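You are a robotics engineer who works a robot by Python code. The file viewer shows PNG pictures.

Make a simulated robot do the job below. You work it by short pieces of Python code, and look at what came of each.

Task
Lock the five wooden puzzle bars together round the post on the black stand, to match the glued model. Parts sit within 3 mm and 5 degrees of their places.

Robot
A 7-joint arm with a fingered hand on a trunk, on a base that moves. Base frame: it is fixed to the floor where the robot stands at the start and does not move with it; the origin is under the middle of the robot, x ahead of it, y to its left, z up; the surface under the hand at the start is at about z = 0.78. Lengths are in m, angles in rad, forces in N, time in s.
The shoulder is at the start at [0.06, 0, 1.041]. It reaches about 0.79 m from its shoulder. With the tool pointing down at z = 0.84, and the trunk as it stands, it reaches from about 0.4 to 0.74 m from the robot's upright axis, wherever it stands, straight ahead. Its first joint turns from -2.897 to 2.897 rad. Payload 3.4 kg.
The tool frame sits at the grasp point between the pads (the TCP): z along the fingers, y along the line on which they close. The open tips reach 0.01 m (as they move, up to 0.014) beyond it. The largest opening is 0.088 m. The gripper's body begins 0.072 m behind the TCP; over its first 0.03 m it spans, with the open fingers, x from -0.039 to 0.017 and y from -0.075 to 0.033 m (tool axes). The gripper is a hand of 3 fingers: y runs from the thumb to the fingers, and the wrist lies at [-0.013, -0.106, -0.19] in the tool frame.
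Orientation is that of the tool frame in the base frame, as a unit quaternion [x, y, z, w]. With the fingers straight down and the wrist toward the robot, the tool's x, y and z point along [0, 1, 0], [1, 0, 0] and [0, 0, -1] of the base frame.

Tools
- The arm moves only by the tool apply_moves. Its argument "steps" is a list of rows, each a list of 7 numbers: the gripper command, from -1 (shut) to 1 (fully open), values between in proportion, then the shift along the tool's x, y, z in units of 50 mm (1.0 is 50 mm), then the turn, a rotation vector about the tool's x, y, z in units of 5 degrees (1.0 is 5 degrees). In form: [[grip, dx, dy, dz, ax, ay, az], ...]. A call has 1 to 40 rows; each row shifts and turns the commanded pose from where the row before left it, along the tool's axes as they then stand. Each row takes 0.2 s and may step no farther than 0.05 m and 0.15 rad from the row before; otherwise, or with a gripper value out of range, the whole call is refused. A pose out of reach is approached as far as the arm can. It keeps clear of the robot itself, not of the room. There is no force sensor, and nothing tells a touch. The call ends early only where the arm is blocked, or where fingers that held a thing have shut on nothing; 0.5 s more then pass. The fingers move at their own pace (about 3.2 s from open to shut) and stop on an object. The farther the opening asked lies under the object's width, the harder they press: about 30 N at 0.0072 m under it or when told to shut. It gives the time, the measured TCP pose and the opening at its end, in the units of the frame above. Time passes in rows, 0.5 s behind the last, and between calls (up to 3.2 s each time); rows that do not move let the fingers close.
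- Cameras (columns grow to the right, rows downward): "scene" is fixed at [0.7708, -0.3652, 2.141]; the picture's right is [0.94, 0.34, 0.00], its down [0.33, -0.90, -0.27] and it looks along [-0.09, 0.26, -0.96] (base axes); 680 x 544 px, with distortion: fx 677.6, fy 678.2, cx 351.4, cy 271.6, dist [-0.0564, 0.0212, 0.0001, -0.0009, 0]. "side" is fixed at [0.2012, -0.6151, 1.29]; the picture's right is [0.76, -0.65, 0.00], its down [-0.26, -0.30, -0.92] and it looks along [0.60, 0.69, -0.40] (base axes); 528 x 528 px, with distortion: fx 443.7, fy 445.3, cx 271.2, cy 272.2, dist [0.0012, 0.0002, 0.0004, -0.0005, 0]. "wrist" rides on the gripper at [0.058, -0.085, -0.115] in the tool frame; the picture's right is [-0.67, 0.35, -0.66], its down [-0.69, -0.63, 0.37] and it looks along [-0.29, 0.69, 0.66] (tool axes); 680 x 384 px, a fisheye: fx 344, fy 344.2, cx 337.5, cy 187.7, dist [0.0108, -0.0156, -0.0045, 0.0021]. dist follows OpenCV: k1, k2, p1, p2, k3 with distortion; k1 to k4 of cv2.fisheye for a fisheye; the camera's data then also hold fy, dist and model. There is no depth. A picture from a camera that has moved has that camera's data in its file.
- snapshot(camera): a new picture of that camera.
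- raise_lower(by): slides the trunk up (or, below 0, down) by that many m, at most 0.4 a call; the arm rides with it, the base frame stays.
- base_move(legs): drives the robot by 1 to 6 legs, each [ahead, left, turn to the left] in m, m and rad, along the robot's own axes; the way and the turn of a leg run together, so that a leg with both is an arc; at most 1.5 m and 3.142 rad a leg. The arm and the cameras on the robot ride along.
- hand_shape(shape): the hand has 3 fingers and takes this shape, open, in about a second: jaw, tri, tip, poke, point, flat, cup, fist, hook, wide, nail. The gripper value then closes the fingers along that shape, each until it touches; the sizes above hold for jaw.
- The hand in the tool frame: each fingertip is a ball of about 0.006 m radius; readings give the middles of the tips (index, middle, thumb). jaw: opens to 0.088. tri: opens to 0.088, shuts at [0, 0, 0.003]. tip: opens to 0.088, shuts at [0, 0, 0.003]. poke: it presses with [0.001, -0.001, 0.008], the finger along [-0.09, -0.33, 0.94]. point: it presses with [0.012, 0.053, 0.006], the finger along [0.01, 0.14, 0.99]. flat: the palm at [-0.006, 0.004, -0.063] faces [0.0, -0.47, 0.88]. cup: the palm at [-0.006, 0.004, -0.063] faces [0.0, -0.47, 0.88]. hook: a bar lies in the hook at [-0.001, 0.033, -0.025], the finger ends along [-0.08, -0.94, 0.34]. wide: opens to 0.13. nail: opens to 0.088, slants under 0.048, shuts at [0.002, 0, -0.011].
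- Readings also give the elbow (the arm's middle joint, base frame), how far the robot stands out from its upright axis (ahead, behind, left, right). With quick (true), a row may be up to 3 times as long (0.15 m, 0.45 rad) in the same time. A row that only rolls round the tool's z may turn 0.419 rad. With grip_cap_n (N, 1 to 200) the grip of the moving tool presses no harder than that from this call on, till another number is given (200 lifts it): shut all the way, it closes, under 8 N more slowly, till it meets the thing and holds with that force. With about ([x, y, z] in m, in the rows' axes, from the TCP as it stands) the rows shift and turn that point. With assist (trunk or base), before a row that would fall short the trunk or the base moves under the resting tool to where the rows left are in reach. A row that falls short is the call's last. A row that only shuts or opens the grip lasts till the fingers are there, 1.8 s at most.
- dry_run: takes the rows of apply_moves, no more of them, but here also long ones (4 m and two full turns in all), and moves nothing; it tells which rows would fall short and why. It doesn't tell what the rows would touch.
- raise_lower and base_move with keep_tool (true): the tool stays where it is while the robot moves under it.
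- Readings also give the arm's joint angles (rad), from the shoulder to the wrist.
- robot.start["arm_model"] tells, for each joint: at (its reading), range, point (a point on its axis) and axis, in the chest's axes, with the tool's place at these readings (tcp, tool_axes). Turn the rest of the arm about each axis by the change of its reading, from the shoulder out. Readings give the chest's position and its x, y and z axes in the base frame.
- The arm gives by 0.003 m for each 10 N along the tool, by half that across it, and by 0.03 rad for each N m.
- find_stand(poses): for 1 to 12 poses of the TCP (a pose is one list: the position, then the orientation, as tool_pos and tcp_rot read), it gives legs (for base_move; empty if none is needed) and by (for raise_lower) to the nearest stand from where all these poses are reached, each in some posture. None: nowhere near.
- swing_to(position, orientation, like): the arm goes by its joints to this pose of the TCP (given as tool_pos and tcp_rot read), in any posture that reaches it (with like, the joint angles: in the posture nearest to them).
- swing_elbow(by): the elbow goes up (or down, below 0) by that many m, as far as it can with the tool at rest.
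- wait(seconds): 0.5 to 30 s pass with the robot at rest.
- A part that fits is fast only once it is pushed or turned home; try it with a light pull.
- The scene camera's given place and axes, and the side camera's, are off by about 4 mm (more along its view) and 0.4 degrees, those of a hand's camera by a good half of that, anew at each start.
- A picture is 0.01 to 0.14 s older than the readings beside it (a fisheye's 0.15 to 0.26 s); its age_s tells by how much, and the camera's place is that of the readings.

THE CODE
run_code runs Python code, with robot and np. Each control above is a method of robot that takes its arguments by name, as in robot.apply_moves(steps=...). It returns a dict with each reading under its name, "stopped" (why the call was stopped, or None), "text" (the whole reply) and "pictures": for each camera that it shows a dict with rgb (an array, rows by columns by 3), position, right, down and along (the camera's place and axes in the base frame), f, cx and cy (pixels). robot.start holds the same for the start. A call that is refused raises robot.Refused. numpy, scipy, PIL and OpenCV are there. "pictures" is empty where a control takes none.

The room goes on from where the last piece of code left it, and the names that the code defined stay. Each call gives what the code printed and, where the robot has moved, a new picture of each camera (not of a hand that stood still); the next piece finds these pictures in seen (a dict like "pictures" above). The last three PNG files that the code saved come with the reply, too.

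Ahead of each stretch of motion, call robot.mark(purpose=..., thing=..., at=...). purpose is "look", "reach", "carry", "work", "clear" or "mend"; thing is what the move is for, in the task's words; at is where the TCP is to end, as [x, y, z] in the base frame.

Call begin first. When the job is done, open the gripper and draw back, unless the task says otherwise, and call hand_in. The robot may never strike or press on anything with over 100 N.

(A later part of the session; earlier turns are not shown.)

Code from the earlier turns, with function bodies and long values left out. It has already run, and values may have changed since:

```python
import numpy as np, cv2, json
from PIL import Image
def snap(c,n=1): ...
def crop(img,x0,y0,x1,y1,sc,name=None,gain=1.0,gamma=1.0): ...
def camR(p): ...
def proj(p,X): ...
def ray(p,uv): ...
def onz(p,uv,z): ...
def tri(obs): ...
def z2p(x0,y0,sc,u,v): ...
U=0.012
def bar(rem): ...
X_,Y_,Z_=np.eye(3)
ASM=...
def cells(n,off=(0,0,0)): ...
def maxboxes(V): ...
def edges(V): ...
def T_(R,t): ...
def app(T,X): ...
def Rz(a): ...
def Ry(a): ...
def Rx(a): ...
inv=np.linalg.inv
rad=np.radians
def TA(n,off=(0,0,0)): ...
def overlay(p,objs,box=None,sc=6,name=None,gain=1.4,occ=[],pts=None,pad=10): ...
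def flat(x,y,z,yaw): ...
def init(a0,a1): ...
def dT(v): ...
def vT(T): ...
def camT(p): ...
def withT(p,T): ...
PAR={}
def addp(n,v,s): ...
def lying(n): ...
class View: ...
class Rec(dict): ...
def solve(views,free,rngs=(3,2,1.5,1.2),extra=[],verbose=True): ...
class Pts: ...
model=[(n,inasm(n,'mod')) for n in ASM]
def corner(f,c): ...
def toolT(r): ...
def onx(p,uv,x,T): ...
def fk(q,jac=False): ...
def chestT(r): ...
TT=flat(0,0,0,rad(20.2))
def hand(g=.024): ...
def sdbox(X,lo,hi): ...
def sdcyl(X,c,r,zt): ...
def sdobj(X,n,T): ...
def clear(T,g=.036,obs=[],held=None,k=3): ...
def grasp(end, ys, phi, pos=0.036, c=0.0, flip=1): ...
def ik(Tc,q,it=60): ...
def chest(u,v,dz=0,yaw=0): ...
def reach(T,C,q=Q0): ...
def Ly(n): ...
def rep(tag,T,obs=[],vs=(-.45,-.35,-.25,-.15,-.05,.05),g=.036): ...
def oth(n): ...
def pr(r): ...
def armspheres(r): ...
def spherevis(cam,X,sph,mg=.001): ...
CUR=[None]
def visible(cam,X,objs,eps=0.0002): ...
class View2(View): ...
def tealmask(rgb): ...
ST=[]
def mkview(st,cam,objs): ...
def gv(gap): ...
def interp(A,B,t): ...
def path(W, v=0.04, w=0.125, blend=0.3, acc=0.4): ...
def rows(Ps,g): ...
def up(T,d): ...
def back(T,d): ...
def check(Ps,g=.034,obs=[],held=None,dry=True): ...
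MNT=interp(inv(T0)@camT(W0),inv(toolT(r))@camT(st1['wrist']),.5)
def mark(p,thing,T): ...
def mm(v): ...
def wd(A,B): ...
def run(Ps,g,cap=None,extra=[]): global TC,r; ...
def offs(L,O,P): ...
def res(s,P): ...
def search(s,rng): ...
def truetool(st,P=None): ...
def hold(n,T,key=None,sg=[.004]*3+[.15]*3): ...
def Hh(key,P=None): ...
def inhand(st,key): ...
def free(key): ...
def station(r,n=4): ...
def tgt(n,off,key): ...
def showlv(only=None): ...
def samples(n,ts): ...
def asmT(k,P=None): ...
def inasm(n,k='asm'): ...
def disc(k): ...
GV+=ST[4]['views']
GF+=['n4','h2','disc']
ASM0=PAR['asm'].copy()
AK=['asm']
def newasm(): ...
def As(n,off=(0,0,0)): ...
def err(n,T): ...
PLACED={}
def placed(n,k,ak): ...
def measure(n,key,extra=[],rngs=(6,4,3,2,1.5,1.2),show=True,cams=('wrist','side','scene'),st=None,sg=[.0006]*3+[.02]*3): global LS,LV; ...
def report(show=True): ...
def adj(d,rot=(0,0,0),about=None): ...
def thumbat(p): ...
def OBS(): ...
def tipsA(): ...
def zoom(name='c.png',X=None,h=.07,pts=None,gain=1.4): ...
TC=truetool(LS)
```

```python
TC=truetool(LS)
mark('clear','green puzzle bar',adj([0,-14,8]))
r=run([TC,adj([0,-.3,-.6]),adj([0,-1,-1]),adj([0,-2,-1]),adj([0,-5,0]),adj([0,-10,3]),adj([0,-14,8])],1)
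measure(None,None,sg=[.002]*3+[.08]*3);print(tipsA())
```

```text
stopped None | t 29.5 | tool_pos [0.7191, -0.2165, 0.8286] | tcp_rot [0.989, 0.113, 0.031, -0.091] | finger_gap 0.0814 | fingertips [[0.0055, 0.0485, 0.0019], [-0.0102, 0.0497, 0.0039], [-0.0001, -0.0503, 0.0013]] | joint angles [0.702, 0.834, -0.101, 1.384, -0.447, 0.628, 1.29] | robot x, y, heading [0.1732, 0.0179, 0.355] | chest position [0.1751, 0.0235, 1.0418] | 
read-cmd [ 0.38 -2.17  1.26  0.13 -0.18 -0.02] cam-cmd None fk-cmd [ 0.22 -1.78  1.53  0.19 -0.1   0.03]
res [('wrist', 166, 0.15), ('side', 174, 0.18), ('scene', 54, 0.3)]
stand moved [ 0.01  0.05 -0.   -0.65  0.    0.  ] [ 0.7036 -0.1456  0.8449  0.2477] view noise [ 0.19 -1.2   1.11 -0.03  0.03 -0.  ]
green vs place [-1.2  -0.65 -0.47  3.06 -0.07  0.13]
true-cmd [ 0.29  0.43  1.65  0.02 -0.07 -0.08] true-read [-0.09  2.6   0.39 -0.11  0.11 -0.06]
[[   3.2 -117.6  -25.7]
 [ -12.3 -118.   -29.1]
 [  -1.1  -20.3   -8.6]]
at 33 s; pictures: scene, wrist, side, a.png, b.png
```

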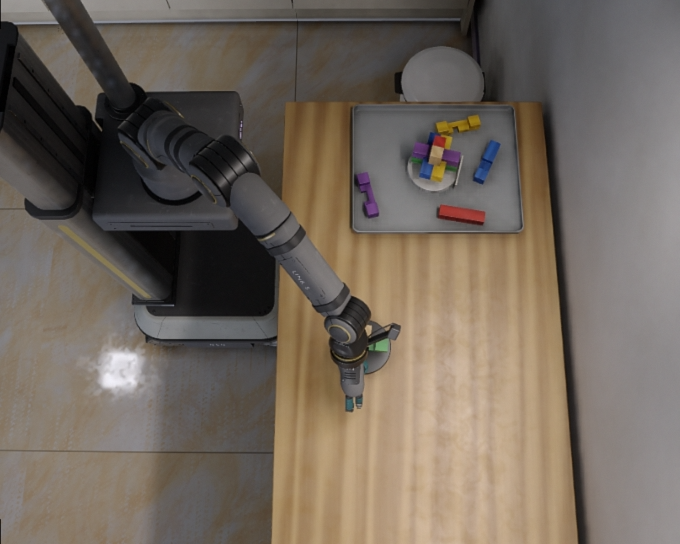

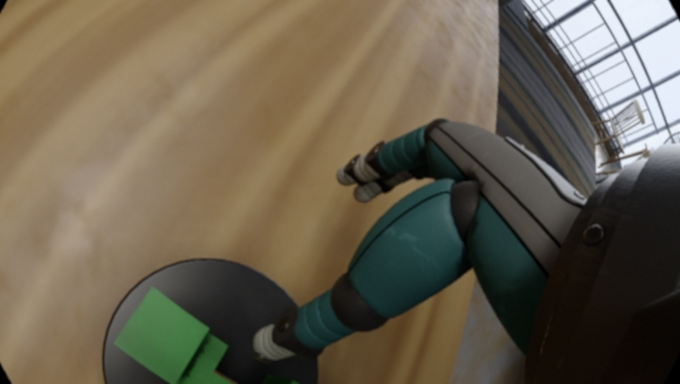

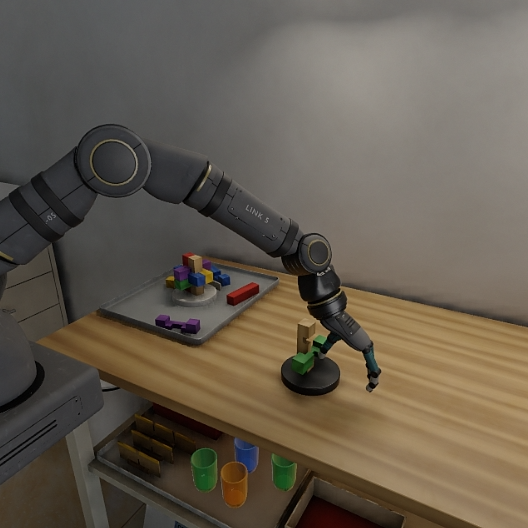

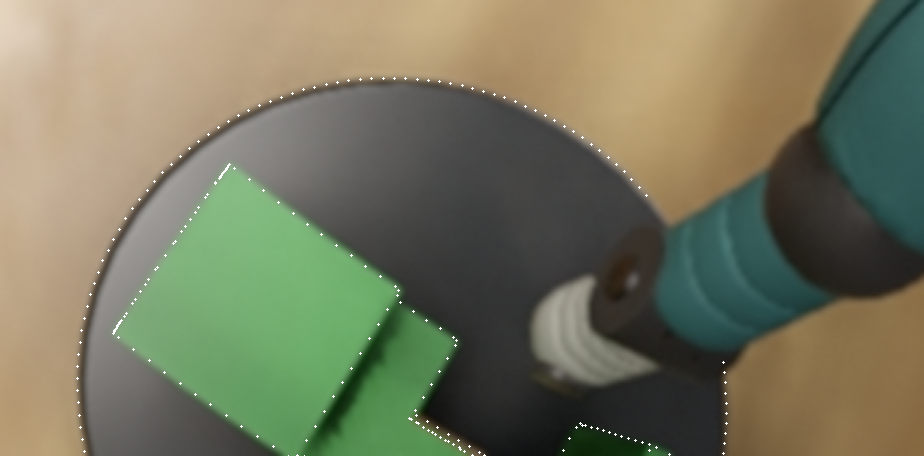

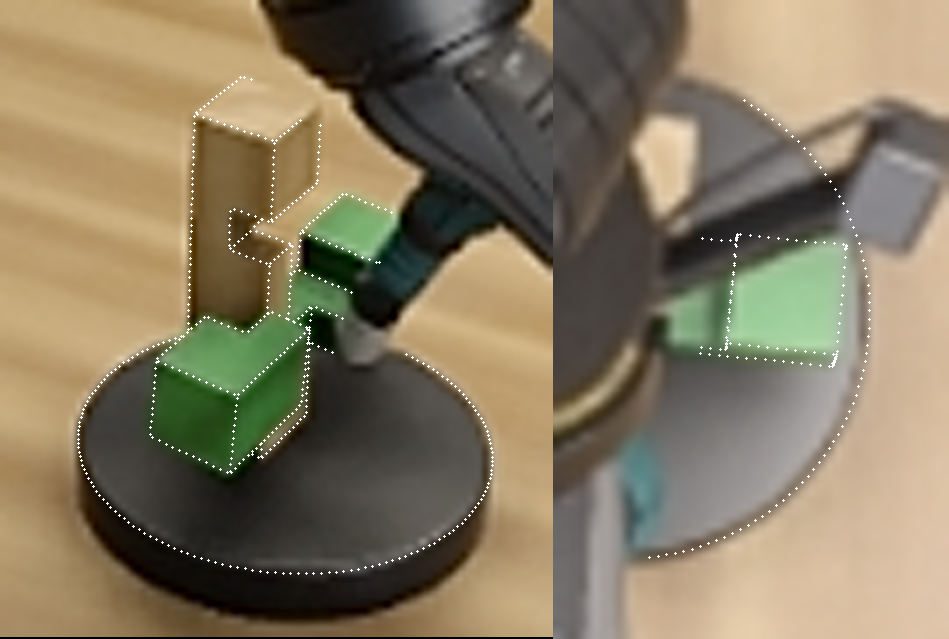

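```python
ZT=PAR['ztray'][0]-.01175-.003
print('ztray floor',PAR['ztray'][0]-.01175,'disc top',ASM0[2]-.048)
Cc=chestT(r);qn=np.array(r['joint angles'])
def standing(u,v,yaw,end):
    # bar on end, its `end` end up; c axis at table yaw (deg)
    a=Z_*end;c=Rz(rad(yaw))@X_;return TT@T_(np.c_[a,np.cross(c,a),c],[u,v,.781+.04775])
def rep(tag,T,obs=[],g=.034,C=None,q=None):
    m,q=reach(T,Cc if C is None else C,qn if q is None else q);print(tag,clear(T,g,obs),'w',app(inv(TT)@T,[-.013,-.106,-.19]).round(2),m,q.round(2));return q
for a in[(1,-1,0,.03),(1,-1,-5,.028),(1,-1,0,.02),(1,-1,0,.014)]:
    G=grasp(*a,c=.001);rep(f'blue {a}',Ly('blue')@G)
rest=[(n,Ly(n)) for n in('purple','red','yellow')]+OBS()
G1=grasp(1,-1,0,.022)
def grasp2(end,ys,side,phi,pos=.036,off=0.):
    # closing along c (tool y=ys*c), hand on the `side` of b, leaning outward by phi
    z=np.array([-end*np.sin(rad(phi)),-side*np.cos(rad(phi)),0]);y=np.array([0,0,ys*1.]);R=np.c_[np.cross(y,z),y,z]
    return T_(R,np.array([end*pos,side*off,0])-R@[-.0015,0,.003])
for u,v in[(.74,-.24),(.68,-.24),(.8,-.27)]:
  for yaw in(180,205,230):
    Tb=standing(u,v,yaw,1);q=rep(f'{u,v,yaw} G1',Tb@G1,rest)
    rep('      G2',Tb@grasp2(1,-1,-1,40),rest,q=q);rep('      G2b',Tb@grasp2(1,1,-1,40),rest,q=q)
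ims=[]
def preview(T,objs,base=None):
    p=withT(base or ST[4]['wrist'],T@MNT@dT(PAR['wrist']));p['rgb']=ST[2]['wrist']['rgb']*.7
    Pn,Rr=hand(.02);keep=np.linalg.norm(Pn-[.058,-.085,-.115],axis=1)>Rr+.03
    CUR[0]=(app(T,Pn[keep]),Rr[keep]);im=overlay(p,objs,box=(50,60,600,384),sc=2);CUR[0]=None;return im
for ys in(-1,1):
    T=As('blue',[0,.024,.014])@grasp2(1,ys,-1,40);rep(f'place {ys}',T,OBS())
    ims.append(preview(T,[('post',As('post')),('blue',As('blue',[0,.024,.014]))]+OBS()))
Image.fromarray(np.vstack(ims)).save('a.png')
```

```text
ztray floor 0.7847443476258682 disc top 0.7969510272478755
blue (1, -1, 0, 0.03) [(11, 'table'), (21, 'rim'), (29, 'model')] w [0.79 0.08 0.99] 0.41 [-0.23  1.42 -0.07  0.45 -0.45  0.8   0.91]
blue (1, -1, -5, 0.028) [(11, 'table'), (18, 'model'), (22, 'rim')] w [0.78 0.07 0.99] 0.65 [-0.22  1.3  -0.08  0.68 -0.42  0.63  0.96]
blue (1, -1, 0, 0.02) [(11, 'table'), (21, 'model'), (23, 'card')] w [0.79 0.07 0.99] 0.56 [-0.23  1.34 -0.09  0.6  -0.45  0.73  0.94]
blue (1, -1, 0, 0.014) [(11, 'table'), (17, 'model'), (18, 'card')] w [0.78 0.07 0.99] 0.63 [-0.23  1.31 -0.1   0.66 -0.45  0.7   0.94]
(0.74, -0.24, 180) G1 [(6, 'rim'), (18, 'table'), (32, 'purple')] w [ 0.55 -0.13  0.84] 0.62 [ 0.18  1.06 -0.11  1.92  0.42 -1.39  1.59]
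      G2 [(31, 'post'), (59, 'green'), (73, 'table')] w [ 0.63 -0.4   0.98] 0.58 [ 0.51  1.21 -0.44  0.95 -1.64 -1.43  2.17]
      G2b [(74, 'table'), (99, 'green'), (102, 'post')] w [ 0.85 -0.38  1.  ] -0.154 [ 0.4   1.33 -0.54  0.55  0.78  1.91  2.22]
(0.74, -0.24, 205) G1 [(18, 'table'), (60, 'stand'), (65, 'rim')] w [ 0.52 -0.23  0.84] 0.7 [ 1.14  1.22  0.56  1.86 -0.67 -1.15  1.23]
      G2 [(73, 'table'), (75, 'post'), (78, 'green')] w [ 0.71 -0.43  0.98] -0.044 [ 0.65  1.6  -0.5   0.14 -1.65 -1.79  2.34]
      G2b [(74, 'table'), (84, 'wall'), (108, 'rim')] w [ 0.9  -0.32  1.  ] -0.164 [ 0.37  1.51 -0.43  0.17  0.34  2.01  1.87]
(0.74, -0.24, 230) G1 [(8, 'green'), (10, 'stand'), (16, 'post')] w [ 0.53 -0.32  0.84] 0.66 [ 1.33  1.4   0.72  1.54  1.56  0.85 -1.37]
      G2 [(73, 'table'), (101, 'rim'), (116, 'green')] w [ 0.79 -0.42  0.98] -0.105 [ 0.64  1.62  0.29  0.08  0.45  2.01 -1.  ]
      G2b [(63, 'wall'), (74, 'table'), (102, 'rim')] w [ 0.92 -0.25  1.  ] -0.17 [ 0.4   1.39  0.8   0.43  1.86 -2.   -1.48]
(0.68, -0.24, 180) G1 [(18, 'table'), (28, 'rim'), (63, 'stand')] w [ 0.49 -0.13  0.84] 0.43 [ 0.2   1.02 -0.13  2.13  0.37 -1.54  1.68]
      G2 [(7, 'post'), (57, 'green'), (73, 'table')] w [ 0.57 -0.4   0.98] 0.59 [ 0.56  1.02 -0.38  1.3  -1.73 -1.42  1.97]
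      G2b [(60, 'post'), (74, 'table'), (80, 'green')] w [ 0.79 -0.38  1.  ] -0.136 [ 0.58  1.57 -0.43  0.05  0.73  2.01  2.38]
(0.68, -0.24, 205) G1 [(18, 'table'), (47, 'stand'), (61, 'post')] w [ 0.46 -0.23  0.84] 0.51 [ 1.31  1.19  0.56  2.05 -0.8  -1.21  1.19]
      G2 [(24, 'post'), (54, 'green'), (73, 'table')] w [ 0.65 -0.43  0.98] 0.17 [ 0.62  1.46 -0.53  0.48 -1.71 -1.83  2.14]
      G2b [(74, 'table'), (76, 'post'), (83, 'green')] w [ 0.84 -0.32  1.  ] -0.156 [ 0.35  1.33 -0.32  0.53  0.18  1.88  1.83]
(0.68, -0.24, 230) G1 [(18, 'table'), (24, 'green'), (24, 'stand')] w [ 0.47 -0.32  0.84] 0.74 [ 1.49  1.32  0.68  1.74  1.53  0.91 -1.43]
      G2 [(68, 'post'), (73, 'table'), (74, 'green')] w [ 0.73 -0.42  0.98] -0.057 [ 0.76  1.45  0.38  0.43  0.37  1.86 -1.1 ]
      G2b [(74, 'table'), (84, 'post'), (89, 'green')] w [ 0.86 -0.25  1.  ] -0.133 [ 0.49  1.35  0.72  0.58  2.06 -1.98 -1.41]
(0.8, -0.27, 180) G1 [(9, 'rim'), (18, 'table'), (26, 'purple')] w [ 0.61 -0.16  0.84] 0.78 [ 0.34  1.15  0.02  1.63  0.33 -1.23  1.43]
      G2 [(73, 'table'), (75, 'post'), (83, 'green')] w [ 0.69 -0.43  0.98] -0.032 [ 0.54  1.46 -0.62  0.49 -1.43 -1.46  2.4 ]
      G2b [(73, 'wall'), (74, 'table'), (127, 'green')] w [ 0.91 -0.41  1.  ] -0.19 [ 0.72  1.47  1.23  0.43  2.41 -1.91 -0.43]
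(0.8, -0.27, 205) G1 [(18, 'table'), (39, 'stand'), (57, 'post')] w [ 0.58 -0.26  0.84] 0.77 [ 0.99  1.29  0.52  1.55 -0.65 -1.01  1.37]
      G2 [(73, 'table'), (122, 'green'), (133, 'post')] w [ 0.77 -0.46  0.98] -0.099 [ 0.57  1.38 -0.37  0.55 -1.81 -1.7   2.17]
      G2b [(24, 'wall'), (74, 'table'), (134, 'green')] w [ 0.96 -0.35  1.  ] -0.205 [ 0.4   1.53 -0.4   0.11  0.32  2.01  1.87]
(0.8, -0.27, 230) G1 [(-29, 'post'), (-23, 'green'), (1, 'stand')] w [ 0.59 -0.35  0.84] 0.55 [ 1.14  1.51  0.71  1.14  1.46  0.83 -1.11]
      G2 [(73, 'table'), (126, 'rim'), (128, 'wall')] w [ 0.85 -0.45  0.98] -0.167 [ 0.67  1.42  0.14  0.43  0.55  1.86 -1.09]
      G2b [(3, 'wall'), (74, 'table'), (126, 'rim')] w [ 0.98 -0.28  1.  ] -0.191 [ 0.22  1.49 -0.74  0.23  0.25  2.01  1.41]
place -1 [(37, 'post'), (41, 'green'), (57, 'stand')] w [ 0.53 -0.2   1.01] 0.44 [-0.43  0.77 -1.01  2.12 -0.38 -0.31  0.14]
place 1 [(31, 'post'), (44, 'green'), (54, 'stand')] w [ 0.75 -0.2   1.  ] 0.16 [-0.18  1.47 -1.23  0.94  0.41  1.64  2.85]
at 33 s; pictures: a.png
```

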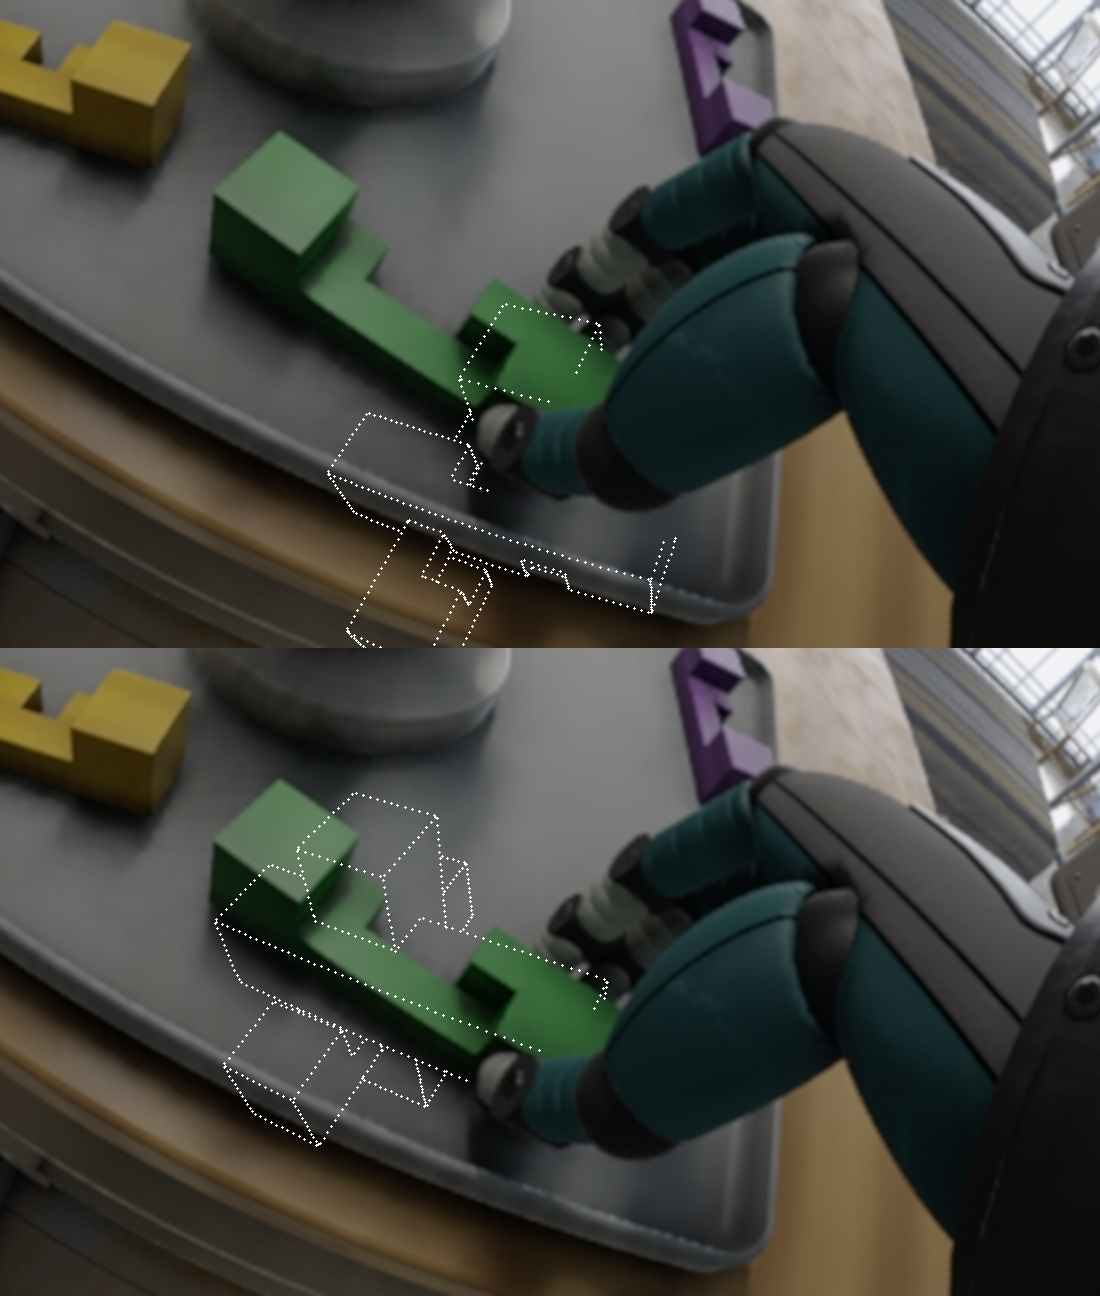

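```python
def hand(g=.024):
    h=g/2+.006;k=(h-.018)/.032
    mp=.041+k*.011;md=.031+k*.023;ip=.036+k*.003;idd=.030+k*.015
    C=[((0,-h,.002),(0,-.027-k*.018,-.014),.0068),((0,-.027-k*.018,-.014),(.003,-.032-k*.003,-.042),.009),((.003,-.032-k*.003,-.05),(.006,-.025,-.075),.0135),
       ((-.009,h,.003),(-.010,md,-.007),.0062),((-.010,md,-.007),(-.011,mp,-.028),.0072),((-.011,mp,-.028),(-.010,.0246,-.068),.0082),
       ((.0055,h,.003),(.007,idd,-.007),.0062),((.007,idd,-.007),(.008,ip,-.028),.0072),((.008,ip,-.028),(.009,.022,-.068),.0082),
       ((-.010,.021,-.070),(-.018,-.045,-.102),.012),((.006,.02,-.070),(.003,-.045,-.102),.012),
       ((-.013,-.066,-.134),(-.013,-.085,-.16),.031),((-.013,-.09,-.168),(-.013,-.106,-.19),.038),((.061,-.093,-.123),(.02,-.08,-.14),.018)]
    Pn=[];Rr=[]
    for a,b,r_ in C:
        n=int(np.linalg.norm(np.subtract(a,b))/r_*2.5)+2
        Pn+=list(np.linspace(a,b,n));Rr+=[r_]*n
    for t in np.arange(0,6.28,.3):
        Pn.append(np.array([-.013,-.05,-.113])+.026*(np.cos(t)*X_+np.sin(t)*np.array([0,.8,-.6])));Rr.append(.005)
    return np.array(Pn),np.array(Rr)
ims=[]
for st,c in[(ST[1],'side'),(ST[3],'side'),(ST[-1],'side'),(ST[1],'scene'),(ST[3],'scene'),(ST[-1],'scene')]:
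    p=withT(st[c],camT(st[c])@dT(PAR[c]));T=truetool(st);ft=st['r']['fingertips'];Pn,Rr=hand(ft[0][1]-ft[2][1]-.012);X=app(T,Pn);uv=proj(p,X);c0=proj(p,app(T,[0,-.04,-.09])).astype(int)
    x0,y0=max(0,c0[0]-78),max(0,c0[1]-78);im=crop(p['rgb'],x0,y0,x0+156,y0+156,3,None,1.6,.8).copy();m=np.zeros(im.shape[:2],np.uint8)
    for q,x,rr in zip((uv-[x0,y0]+.5)*3,X,Rr): cv2.circle(m,(int(q[0]),int(q[1])),int(round(3*rr*p['f']/((x-p['position'])@p['along']))),1,-1)
    im[cv2.morphologyEx(m,cv2.MORPH_GRADIENT,np.ones((2,2)))>0]=(255,0,0);ims.append(im)
Image.fromarray(np.vstack([np.hstack(ims[:3]),np.hstack(ims[3:])])).save('a.png')
C2=up(Cc,TT[:3,1]*-.08)
for a in[(-1,-1,0),(-1,-1,6),(-1,-1,10),(-1,-1,15)]:
    G=grasp(*a,c=.002);q=rep(f'blue {a}',Ly('blue')@G,C=C2)
G1=grasp(-1,-1,8,c=.002)
for u,v in[(.74,-.24),(.66,-.24)]:
  for yaw in(120,140,160):
    Tb=standing(u,v,yaw,-1);q1=rep(f'{u,v,yaw} G1',Tb@G1,rest,C=C2,q=q)
    rep('      G2',Tb@grasp2(-1,-1,-1,45),rest,q=q1,C=C2)
for by in(-.052,.02): rep(f'place',As('blue',[0,by,0])@grasp2(-1,-1,-1,45,.038,.001),OBS(),C=C2)
for a in[(-1,-1,0),(-1,-1,10),(-1,-1,15),(-1,-1,20),(-1,-1,30)]:
    G=grasp(*a,c=.002);q=rep(f'yellow {a}',Ly('yellow')@G,C=C2)
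```

```text
blue (-1, -1, 0) [(1, 'card'), (11, 'model'), (12, 'table')] w [0.76 0.02 0.99] 0.8 [-0.34  1.21 -0.18  0.84 -0.43  0.65  1.04]
blue (-1, -1, 6) [(0, 'card'), (10, 'model'), (12, 'table')] w [0.75 0.   0.99] 0.91 [-0.33  1.15 -0.19  0.97 -0.38  0.5   1.06]
blue (-1, -1, 10) [(0, 'card'), (9, 'model'), (11, 'table')] w [ 0.75 -0.01  0.99] 0.95 [-0.31  1.11 -0.19  1.05 -0.33  0.41  1.05]
blue (-1, -1, 15) [(0, 'card'), (5, 'model'), (10, 'table')] w [ 0.74 -0.02  0.98] 0.98 [-0.29  1.08 -0.17  1.12 -0.27  0.3   1.02]
(0.74, -0.24, 120) G1 [(21, 'rim'), (22, 'table'), (51, 'purple')] w [ 0.55 -0.13  0.9 ] 0.48 [-0.74  1.08 -0.77  2.09  0.58 -0.96 -1.01]
      G2 [(60, 'model'), (74, 'table'), (83, 'red')] w [ 0.8  -0.08  1.01] 0.26 [ 0.1   1.36  0.55  0.57  1.71 -1.75 -2.12]
(0.74, -0.24, 140) G1 [(22, 'table'), (69, 'rim'), (95, 'stand')] w [ 0.53 -0.2   0.9 ] 0.41 [-0.43  0.99 -0.67  2.16  0.   -1.33 -0.93]
      G2 [(43, 'model'), (74, 'table'), (85, 'red')] w [ 0.74 -0.07  1.01] 0.59 [ 0.19  1.04  0.47  1.19  1.71 -1.42 -2.03]
(0.74, -0.24, 160) G1 [(22, 'table'), (41, 'stand'), (64, 'post')] w [ 0.52 -0.27  0.9 ] 0.52 [ 0.44  0.83 -0.05  2.05 -0.81 -1.3  -1.27]
      G2 [(57, 'model'), (74, 'table'), (98, 'purple')] w [ 0.68 -0.08  1.01] 0.91 [ 0.23  0.83  0.41  1.57  1.56 -1.1  -2.  ]
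(0.66, -0.24, 120) G1 [(22, 'table'), (64, 'rim'), (73, 'purple')] w [ 0.47 -0.13  0.9 ] 0.18 [-0.92  1.08 -0.8   2.39  0.61 -1.1  -0.85]
      G2 [(57, 'model'), (74, 'table'), (91, 'red')] w [ 0.72 -0.08  1.01] 0.43 [ 0.22  0.94  0.44  1.36  1.92 -1.58 -1.78]
(0.66, -0.24, 140) G1 [(22, 'table'), (69, 'rim'), (80, 'purple')] w [ 0.45 -0.2   0.9 ] 0.13 [-0.6   1.07 -0.79  2.44  0.09 -1.56 -0.8 ]
      G2 [(66, 'model'), (74, 'table'), (89, 'purple')] w [ 0.66 -0.07  1.01] 0.69 [ 0.22  0.76  0.41  1.69  1.77 -1.32 -1.8 ]
(0.66, -0.24, 160) G1 [(22, 'table'), (76, 'rim'), (81, 'stand')] w [ 0.44 -0.27  0.9 ] 0.25 [ 0.7   0.75  0.06  2.31 -0.97 -1.38 -1.44]
      G2 [(74, 'table'), (83, 'purple'), (98, 'rim')] w [ 0.6  -0.08  1.01] 0.59 [ 0.2   0.59  0.33  1.97  1.55 -1.02 -1.78]
place [(52, 'stand'), (54, 'table'), (66, 'green')] w [ 0.49 -0.6   0.97] 0.7 [ 1.28  1.3   0.48  0.8   0.51  1.31 -0.91]
place [(-1, 'green'), (4, 'post'), (37, 'stand')] w [ 0.5  -0.53  0.97] 0.96 [ 1.33  1.07  0.52  1.31  0.6   1.04 -1.02]
yellow (-1, -1, 0) [(-1, 'model'), (12, 'table'), (27, 'rim')] w [0.75 0.2  0.99] -0.038 [-0.57  1.62 -0.31  0.06 -0.27  1.67  1.91]
yellow (-1, -1, 10) [(-3, 'model'), (11, 'table'), (27, 'rim')] w [0.72 0.19 0.99] -0.004 [-0.67  1.52 -0.56  0.33 -0.1   1.43  2.04]
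yellow (-1, -1, 15) [(-4, 'model'), (10, 'table'), (27, 'rim')] w [0.7  0.19 0.98] 0.58 [-0.8   1.43 -0.73  0.61  0.04  1.24  2.08]
yellow (-1, -1, 20) [(-5, 'model'), (10, 'table'), (27, 'rim')] w [0.69 0.19 0.98] 0.66 [-0.93  1.4  -0.86  0.82  0.14  1.08  2.11]
yellow (-1, -1, 30) [(-6, 'model'), (9, 'table'), (27, 'rim')] w [0.66 0.18 0.96] 0.62 [-1.12  1.44 -1.06  1.07  0.31  0.86  2.18]
at 33 s; pictures: a.png
```

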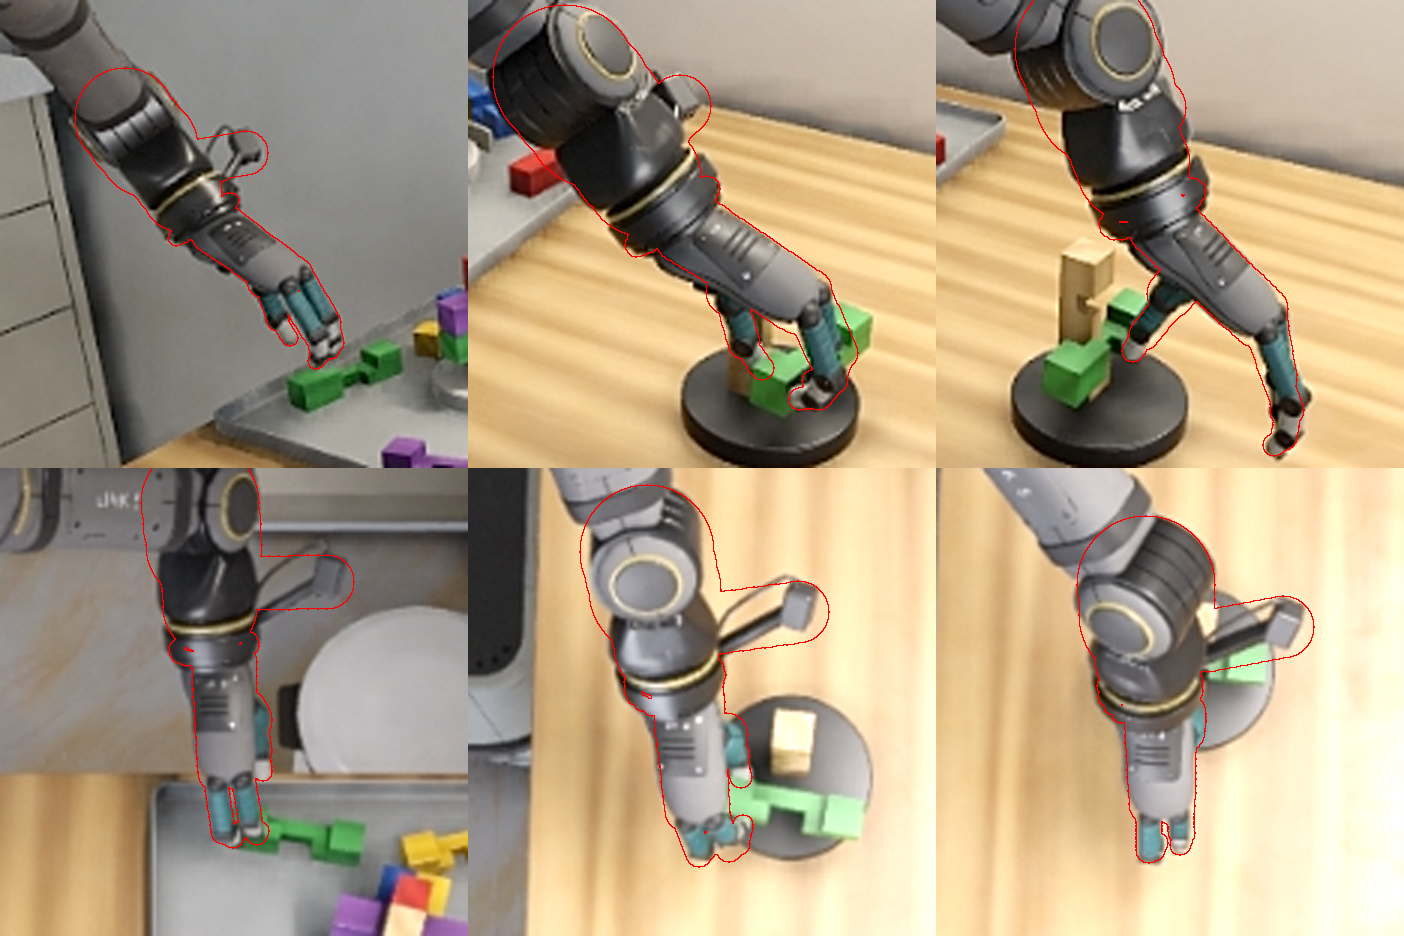

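```python
TC=truetool(LS)
mark('clear','green puzzle bar',up(TC,TT[:3,1]*-.08))
r=robot.base_move(legs=[[0.002,-0.08,0]]);pr(r);print(app(inv(TT),r['chest position']))
TC=toolT(r)
measure(None,None,sg=[.002]*3+[.08]*3)
TCARD=flat(.7678,.279,0,rad(6.8))
def clear(T,g=.036,obs=[],held=None,k=3,skip=()):
    Pn,Rr=hand(g)
    if held is not None:
        L=samples(held[0],[0,.5,1])[0];Pn=np.vstack([Pn,app(held[1],L*U)]);Rr=np.r_[Rr,np.zeros(len(L))]
    X=app(T,Pn);Xt=app(inv(TT),X);o={};A=PAR[AK[-1]]
    o['table']=np.minimum(sdbox(Xt,[.438,-1.3,.75],[1.02,.18,.781]),sdbox(Xt,[.587,-.139,.75],[.951,.165,.7847]));o['wall']=1.02-Xt[:,0]
    o['rim']=np.min([sdbox(Xt,*b) for b in[([.587,-.141,.7],[.593,.163,.797]),([.945,-.141,.7],[.951,.163,.797]),([.587,-.141,.7],[.951,-.135,.797]),([.587,.157,.7],[.951,.163,.797])]],0)
    o['card']=sdbox(app(inv(TCARD),X),[-.003,-.038,.7],[.003,.038,.814])
    o['model']=np.min([sdobj(X,n,flat(*PAR['mod'])@TA(n)) for n in ASM]+[sdcyl(X,PAR['mod'],.056,.801)],0)
    o['stand']=sdcyl(X,A,.055,A[2]-.048);o['post']=sdobj(X,'post',As('post'))
    for n,Tn in obs:o[n]=sdobj(X,n,Tn)
    return sorted([(round(float((v-Rr).min()*1000)),n) for n,v in o.items() if n not in skip])[:k]
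TC=truetool(LS)
G1=grasp(-1,-1,8,pos=.0365,c=.0005);Tg=Ly('blue')@G1
rest=[(n,Ly(n)) for n in('purple','red','yellow')]
def mix(A,B,t,p): 
    T=interp(A,B,t);T[:3,3]=app(TT,p);return T
print(app(inv(TT),TC[:3,3]))
Ps=path([TC,mix(TC,Tg,.3,[.76,-.46,.93]),mix(TC,Tg,.9,[.87,-.08,.88]),up(Tg,.03)]);check(Ps,.06,rest+OBS())
```

```text
stopped None | t 34.6 | tool_pos [0.7491, -0.2896, 0.8287] | tcp_rot [0.989, 0.113, 0.031, -0.091] | finger_gap 0.0814 | fingertips [[0.0055, 0.0485, 0.0019], [-0.0102, 0.0497, 0.0039], [-0.0001, -0.0503, 0.0013]] | joint angles [0.702, 0.833, -0.103, 1.384, -0.447, 0.628, 1.29] | robot x, y, heading [0.207, -0.0544, 0.355] | chest position [0.2056, -0.0519, 1.0406] | 
[ 0.175  -0.1197  1.0406]
numpy/_core/fromnumeric.py:3860: RuntimeWarning: Mean of empty slice.
  return _methods._mean(a, axis=axis, dtype=dtype,
numpy/_core/_methods.py:144: RuntimeWarning: invalid value encountered in scalar divide
  ret = ret.dtype.type(ret / rcount)
res [('wrist', 0, nan), ('side', 207, 0.17), ('scene', 117, 0.19)]
stand moved [ 0.18  0.23 -0.    0.38 -0.   -0.  ] [ 0.7038 -0.1453  0.8449  0.2544] view noise [0. 0. 0. 0. 0. 0.]
green vs place [-1.54 -0.57 -0.69  4.22  0.04 -0.25]
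true-cmd [ 0.84  1.   -0.65 -0.03  0.08 -0.03] true-read [ 0.84  1.   -0.65 -0.03  0.08 -0.03]
[ 0.6042 -0.5298  0.8281]
19 rows; clearance 31ta 39ta 55ta 68gr 78gr 97gr 111gr 120gr 123ta 119ta 114ta 110ta 106ta 94re 76re 69re 49mo 24mo 14mo 9mo
every row is in reach
fingertips at the last pose, as now bent (base frame): [[0.86, 0.287, 0.83], [0.86, 0.272, 0.826], [0.761, 0.29, 0.83]]
at 39 s; pictures: scene, wrist, side, a.png, b.png
```

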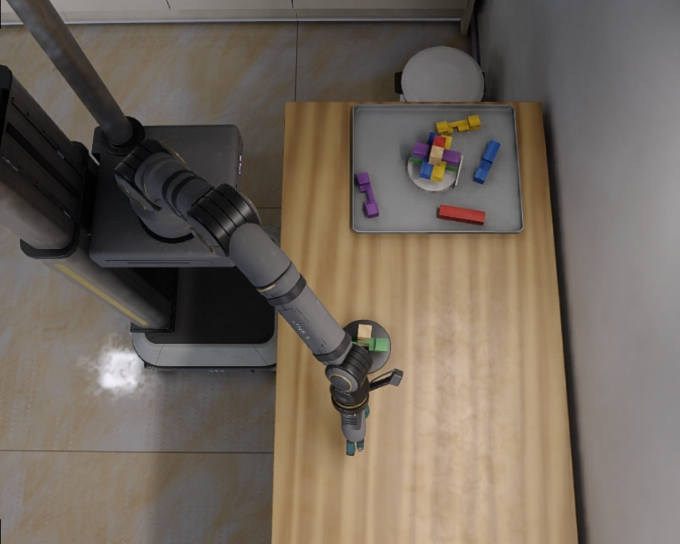

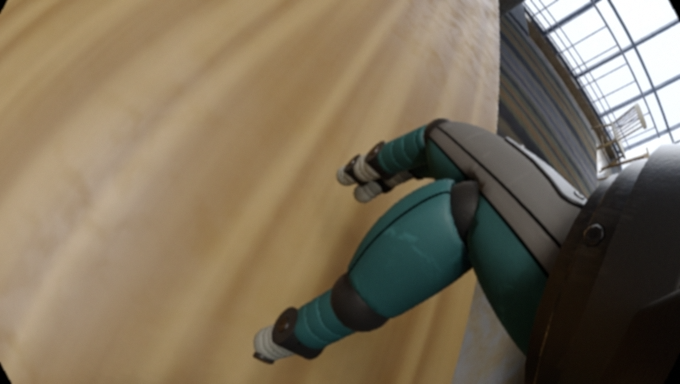

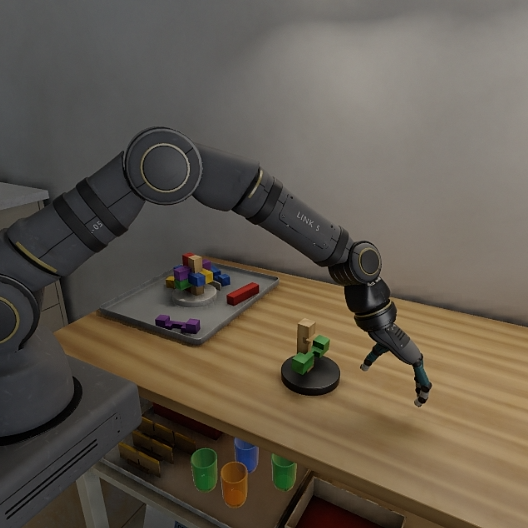

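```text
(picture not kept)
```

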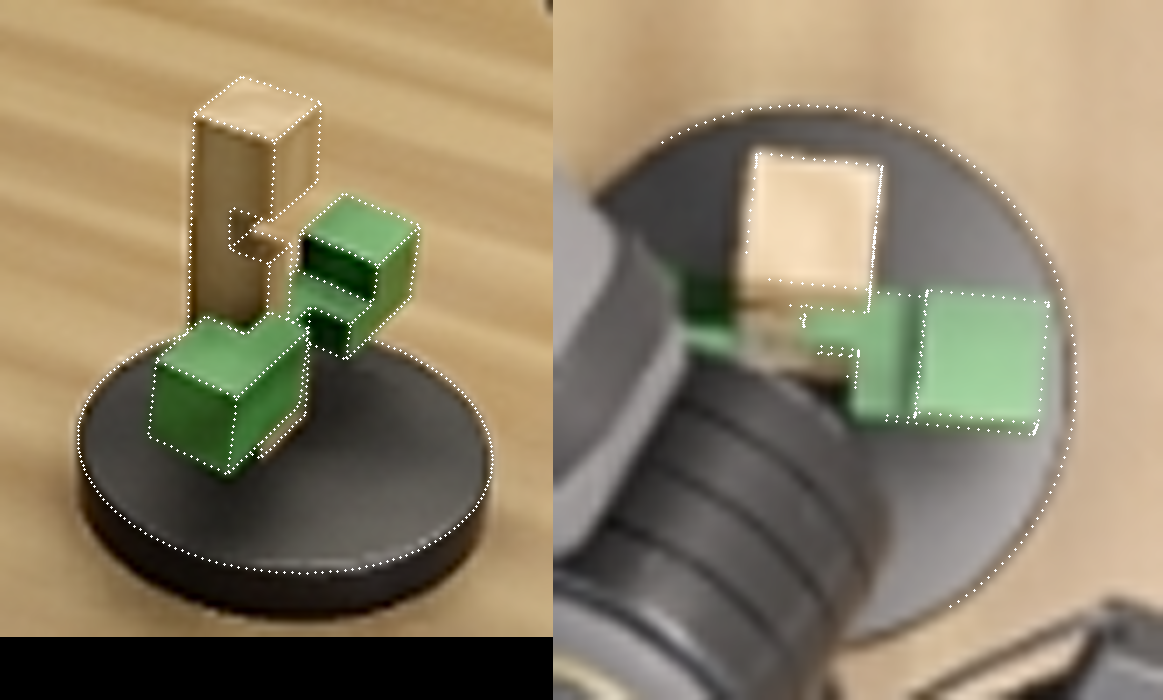

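```python
mark('reach','blue puzzle bar',Tg)
Ps=path([TC,mix(TC,Tg,.3,[.75,-.46,.91]),mix(TC,Tg,.9,[.875,-.08,.875]),up(Tg,[.002,0,.03])]);check(Ps,.036,rest+OBS(),dry=False)
r=run(Ps,gv(.034),cap=200)
def look(objs,free=[],rngs=(10,8,6,4,3,2,1.5,1.2),cams=('wrist',),st=None):
    global LS,LV
    st=st or station(r,5);LV=[mkview(st,c,objs(st) if callable(objs) else objs) for c in cams];LS=st;st['views']=LV
    solve(LV,[st['k']]+free,rngs=rngs,verbose=[None]);print('noise',mm(PAR[st['k']]),'true-cmd',wd(truetool(st),st['cmd']),'true-read',wd(truetool(st),st['T']),[(k,mm(PAR[k])) for k in free if len(PAR[k])==6]);showlv()
look([(n,lying(n)) for n in('blue','yellow','red')]+model)
print('tips in bar',app(inv(Ly('blue'))@truetool(LS),r['fingertips']))
```

```text
18 rows; clearance 33ta 40ta 55ta 73ta 81gr 93gr 104gr 109ta 106ta 103ta 100ta 96ta 91ri 72re 63re 57re 36mo 21mo 12mo
stopped None | t 43.8 | tool_pos [0.8139, 0.2859, 0.8318] | tcp_rot [0.734, 0.675, 0.052, -0.046] | finger_gap 0.0342 | fingertips [[0.0045, 0.0223, 0.0026], [-0.0096, 0.0225, 0.0028], [-0.0002, -0.0229, 0.0015]] | joint angles [-0.154, 1.038, 0.119, 1.068, -0.763, 0.543, 1.232] | robot x, y, heading [0.207, -0.0544, 0.355] | chest position [0.2051, -0.0493, 1.0406] | 
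read-cmd [-1.67 -1.07  1.63 -0.05 -0.15  0.1 ] cam-cmd None fk-cmd [-1.47 -1.05  0.03 -0.04 -0.16  0.14]
res [('wrist', 434, 0.27)]
noise [-0.79  0.28  0.32  0.11 -0.08  0.05] true-cmd [-1.86  0.13  0.07 -0.14 -0.07  0.01] true-read [-0.19  1.2  -1.55 -0.09  0.08 -0.09] []
tips in bar [[-0.0305 -0.0224  0.0318]
 [-0.0444 -0.0226  0.0297]
 [-0.0353  0.0228  0.0322]]
at 44 s; pictures: scene, wrist, side, a.png
```

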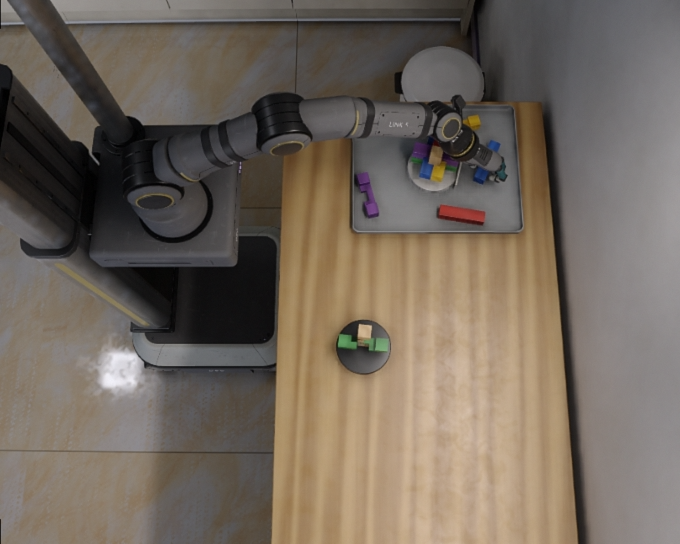

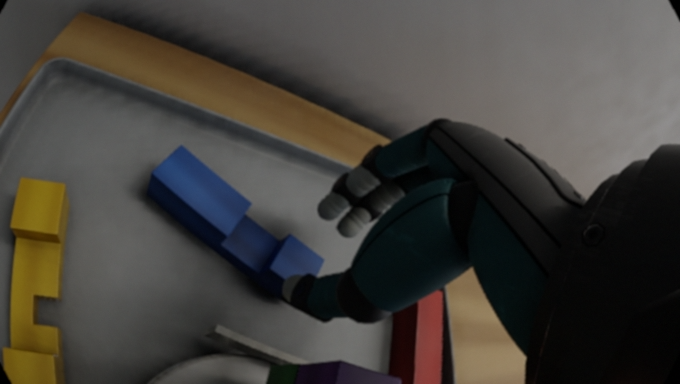

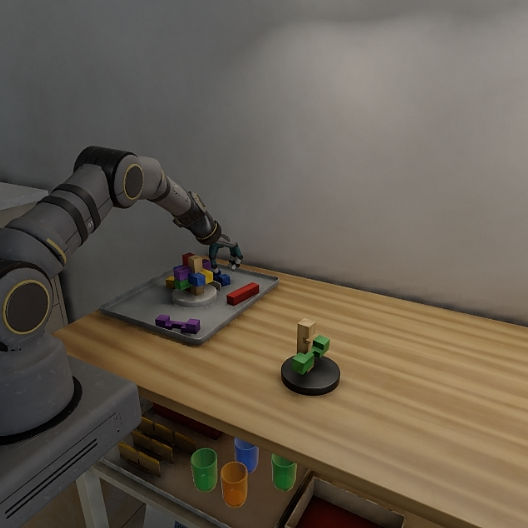

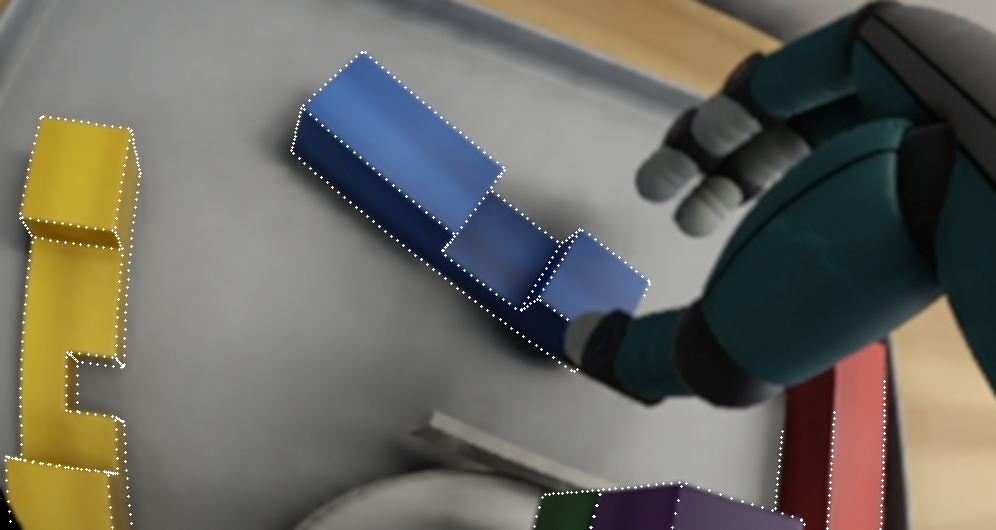

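```python
GV+=LV;GF+=[LS['k']]
TC=truetool(LS);G1=grasp(-1,-1,8,pos=.035,c=0);Tg=Ly('blue')@G1
Ps=path([TC,up(Tg,.015),Tg],v=.012);check(Ps,.034,rest,dry=False)
GH=gv(.019)
r=run(Ps,gv(.034),extra=[[GH,0,0,0,0,0,0]])
hk=hold('blue',inv(G1))
look(lambda st:[(n,lying(n)) for n in('yellow','red')]+model+[('blue',inhand(st,hk))],[hk],rngs=(6,4,3,2,1.5,1.2))
print('tips in bar',app(inv(Hh(hk)),r['fingertips']))
TC=truetool(LS);Cc=chestT(r);qn=np.array(r['joint angles'])
Tb=standing(.73,-.235,148,-1);Ts=Tb@inv(Hh(hk))
q=rep('G1',Ts,rest+OBS());rep('G2',Tb@grasp2(-1,-1,-1,45),rest+OBS(),q=q)
```

```text
5 rows; clearance 11mo 10mo 9mo 8ca 5ca 5ca
stopped None | t 47.5 | tool_pos [0.8138, 0.2887, 0.7989] | tcp_rot [0.734, 0.675, 0.052, -0.046] | finger_gap 0.0211 | fingertips [[0.0053, 0.0157, 0.0025], [-0.0092, 0.0156, 0.0034], [0.0005, -0.0158, 0.0024]] | joint angles [-0.178, 1.107, 0.082, 1.044, -0.777, 0.499, 1.276] | robot x, y, heading [0.207, -0.0544, 0.355] | chest position [0.2051, -0.0492, 1.0406] | 
read-cmd [ 0.1   0.24 -0.77 -0.05 -0.15  0.1 ] cam-cmd None fk-cmd [-0.03 -1.03  0.05 -0.08 -0.19  0.14]
res [('wrist', 376, 0.2)]
noise [ 1.07  0.81 -0.56 -0.03 -0.07 -0.04] true-cmd [-0.38  1.23 -0.19 -0.   -0.09  0.1 ] true-read [-0.48  1.    0.58  0.04  0.06 -0.  ] [('h20', array([-0.98, -0.26, -0.28,  0.76,  0.11,  0.67]))]
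tips in bar [[-0.0275 -0.0151  0.0019]
 [-0.0418 -0.0149 -0.0011]
 [-0.0319  0.0164  0.0009]]
G1 [(19, 'table'), (67, 'rim'), (70, 'stand')] w [ 0.51 -0.23  0.9 ] 0.39 [-0.14  0.89 -0.49  2.17 -0.32 -1.45 -1.07]
G2 [(45, 'model'), (73, 'table'), (94, 'rim')] w [ 0.71 -0.07  1.01] 0.72 [ 0.21  0.9   0.44  1.44  1.67 -1.28 -1.98]
at 48 s; pictures: scene, wrist, side, a.png
```

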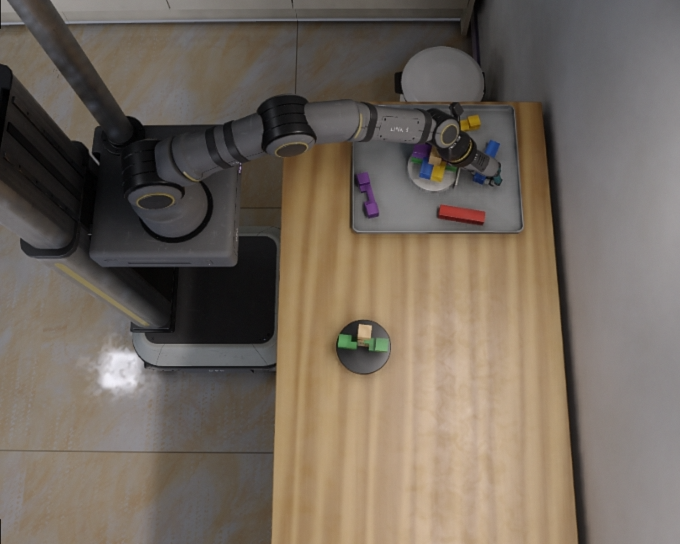

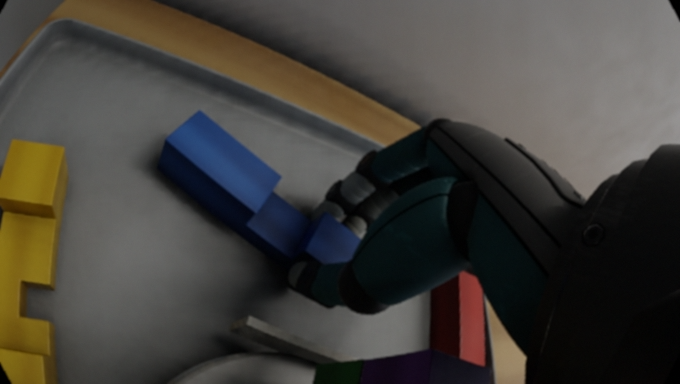

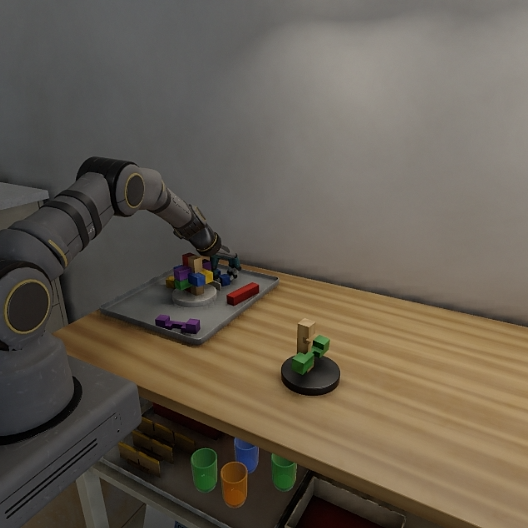

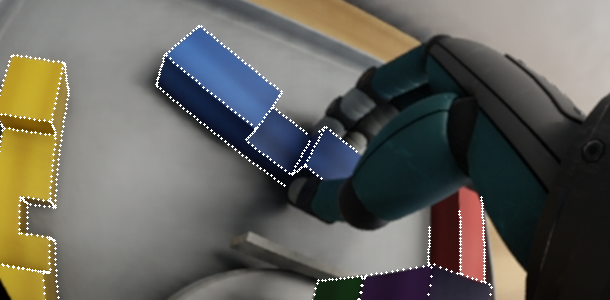

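```python
W=[TC,up(TC,[.012,-.015,.09]),mix(TC,Ts,.75,[.79,-.19,.95]),up(Ts,.035),up(Ts,.010)]
Ps=path(W,v=[.03,.04,.03,.015],blend=.45);check(Ps,.022,rest+OBS(),held=('blue',Hh(hk)),dry=False)
txt=robot.dry_run(steps=rows(Ps,GH))['text'];print(txt)
cl=[clear(T,.022,rest+OBS(),('blue',Hh(hk)),1)[0][0] for T in Ps[1:]]
if 'every row' in txt and min(cl)>=6:
    mark('carry','blue puzzle bar',Ts)
    r=run(Ps,GH)
    hk=hold('blue',Hh(hk))
    def STAT(): return [('post',inasm('post',AK[-1]))]+[(m,placed(m,kk,AK[-1])) for m,kk in PLACED.items()]
    look(lambda st:[('blue',inhand(st,hk))],[hk],rngs=(8,6,4,3,2,1.5,1.2),cams=('wrist','side','scene'))
    print(wd(truetool(LS)@Hh(hk),Tb))
```

```text
22 rows; clearance -1ta 11mo 16mo 27mo 37mo 44mo 49mo 40mo 33mo 28mo 34mo 44mo 50mo 54re 60re 65ri 68ri 66ri 55ta 43ta 27ta 16ta 10ta
every row is in reach
fingertips at the last pose, as now bent (base frame): [[0.767, 0.044, 0.867], [0.769, 0.044, 0.881], [0.761, 0.013, 0.871]]
stopped None | t 53.3 | tool_pos [0.7613, 0.0285, 0.874] | tcp_rot [0.079, 0.752, -0.057, 0.651] | finger_gap 0.0204 | fingertips [[0.0052, 0.0144, 0.0027], [-0.0092, 0.0156, 0.0034], [0.0011, -0.0172, 0.0018]] | joint angles [-0.838, 1.618, -1.152, 2.197, 0.208, -1.491, -0.199] | robot x, y, heading [0.207, -0.0544, 0.355] | chest position [0.2048, -0.0494, 1.0409] | 
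read-cmd [-1.48 -3.04  2.3   0.35  0.17 -0.1 ] cam-cmd None fk-cmd [-1.09 -2.72  1.63  0.31  0.19 -0.07]
res [('wrist', 157, 0.25), ('side', 68, 0.19), ('scene', 49, 0.19)]
noise [-0.73 -1.08  0.55  0.   -0.   -0.02] true-cmd [-1.43 -2.67  2.51  0.29  0.02 -0.16] true-read [ 0.05  0.38  0.21 -0.06 -0.15 -0.06] [('h21', array([  5.91,  -0.9 ,   6.55,   1.25, -12.42,  -1.17]))]
[-7.66 -0.25  6.61  4.   11.94 -1.37]
at 53 s; pictures: scene, wrist, side, a.png, b.png
```

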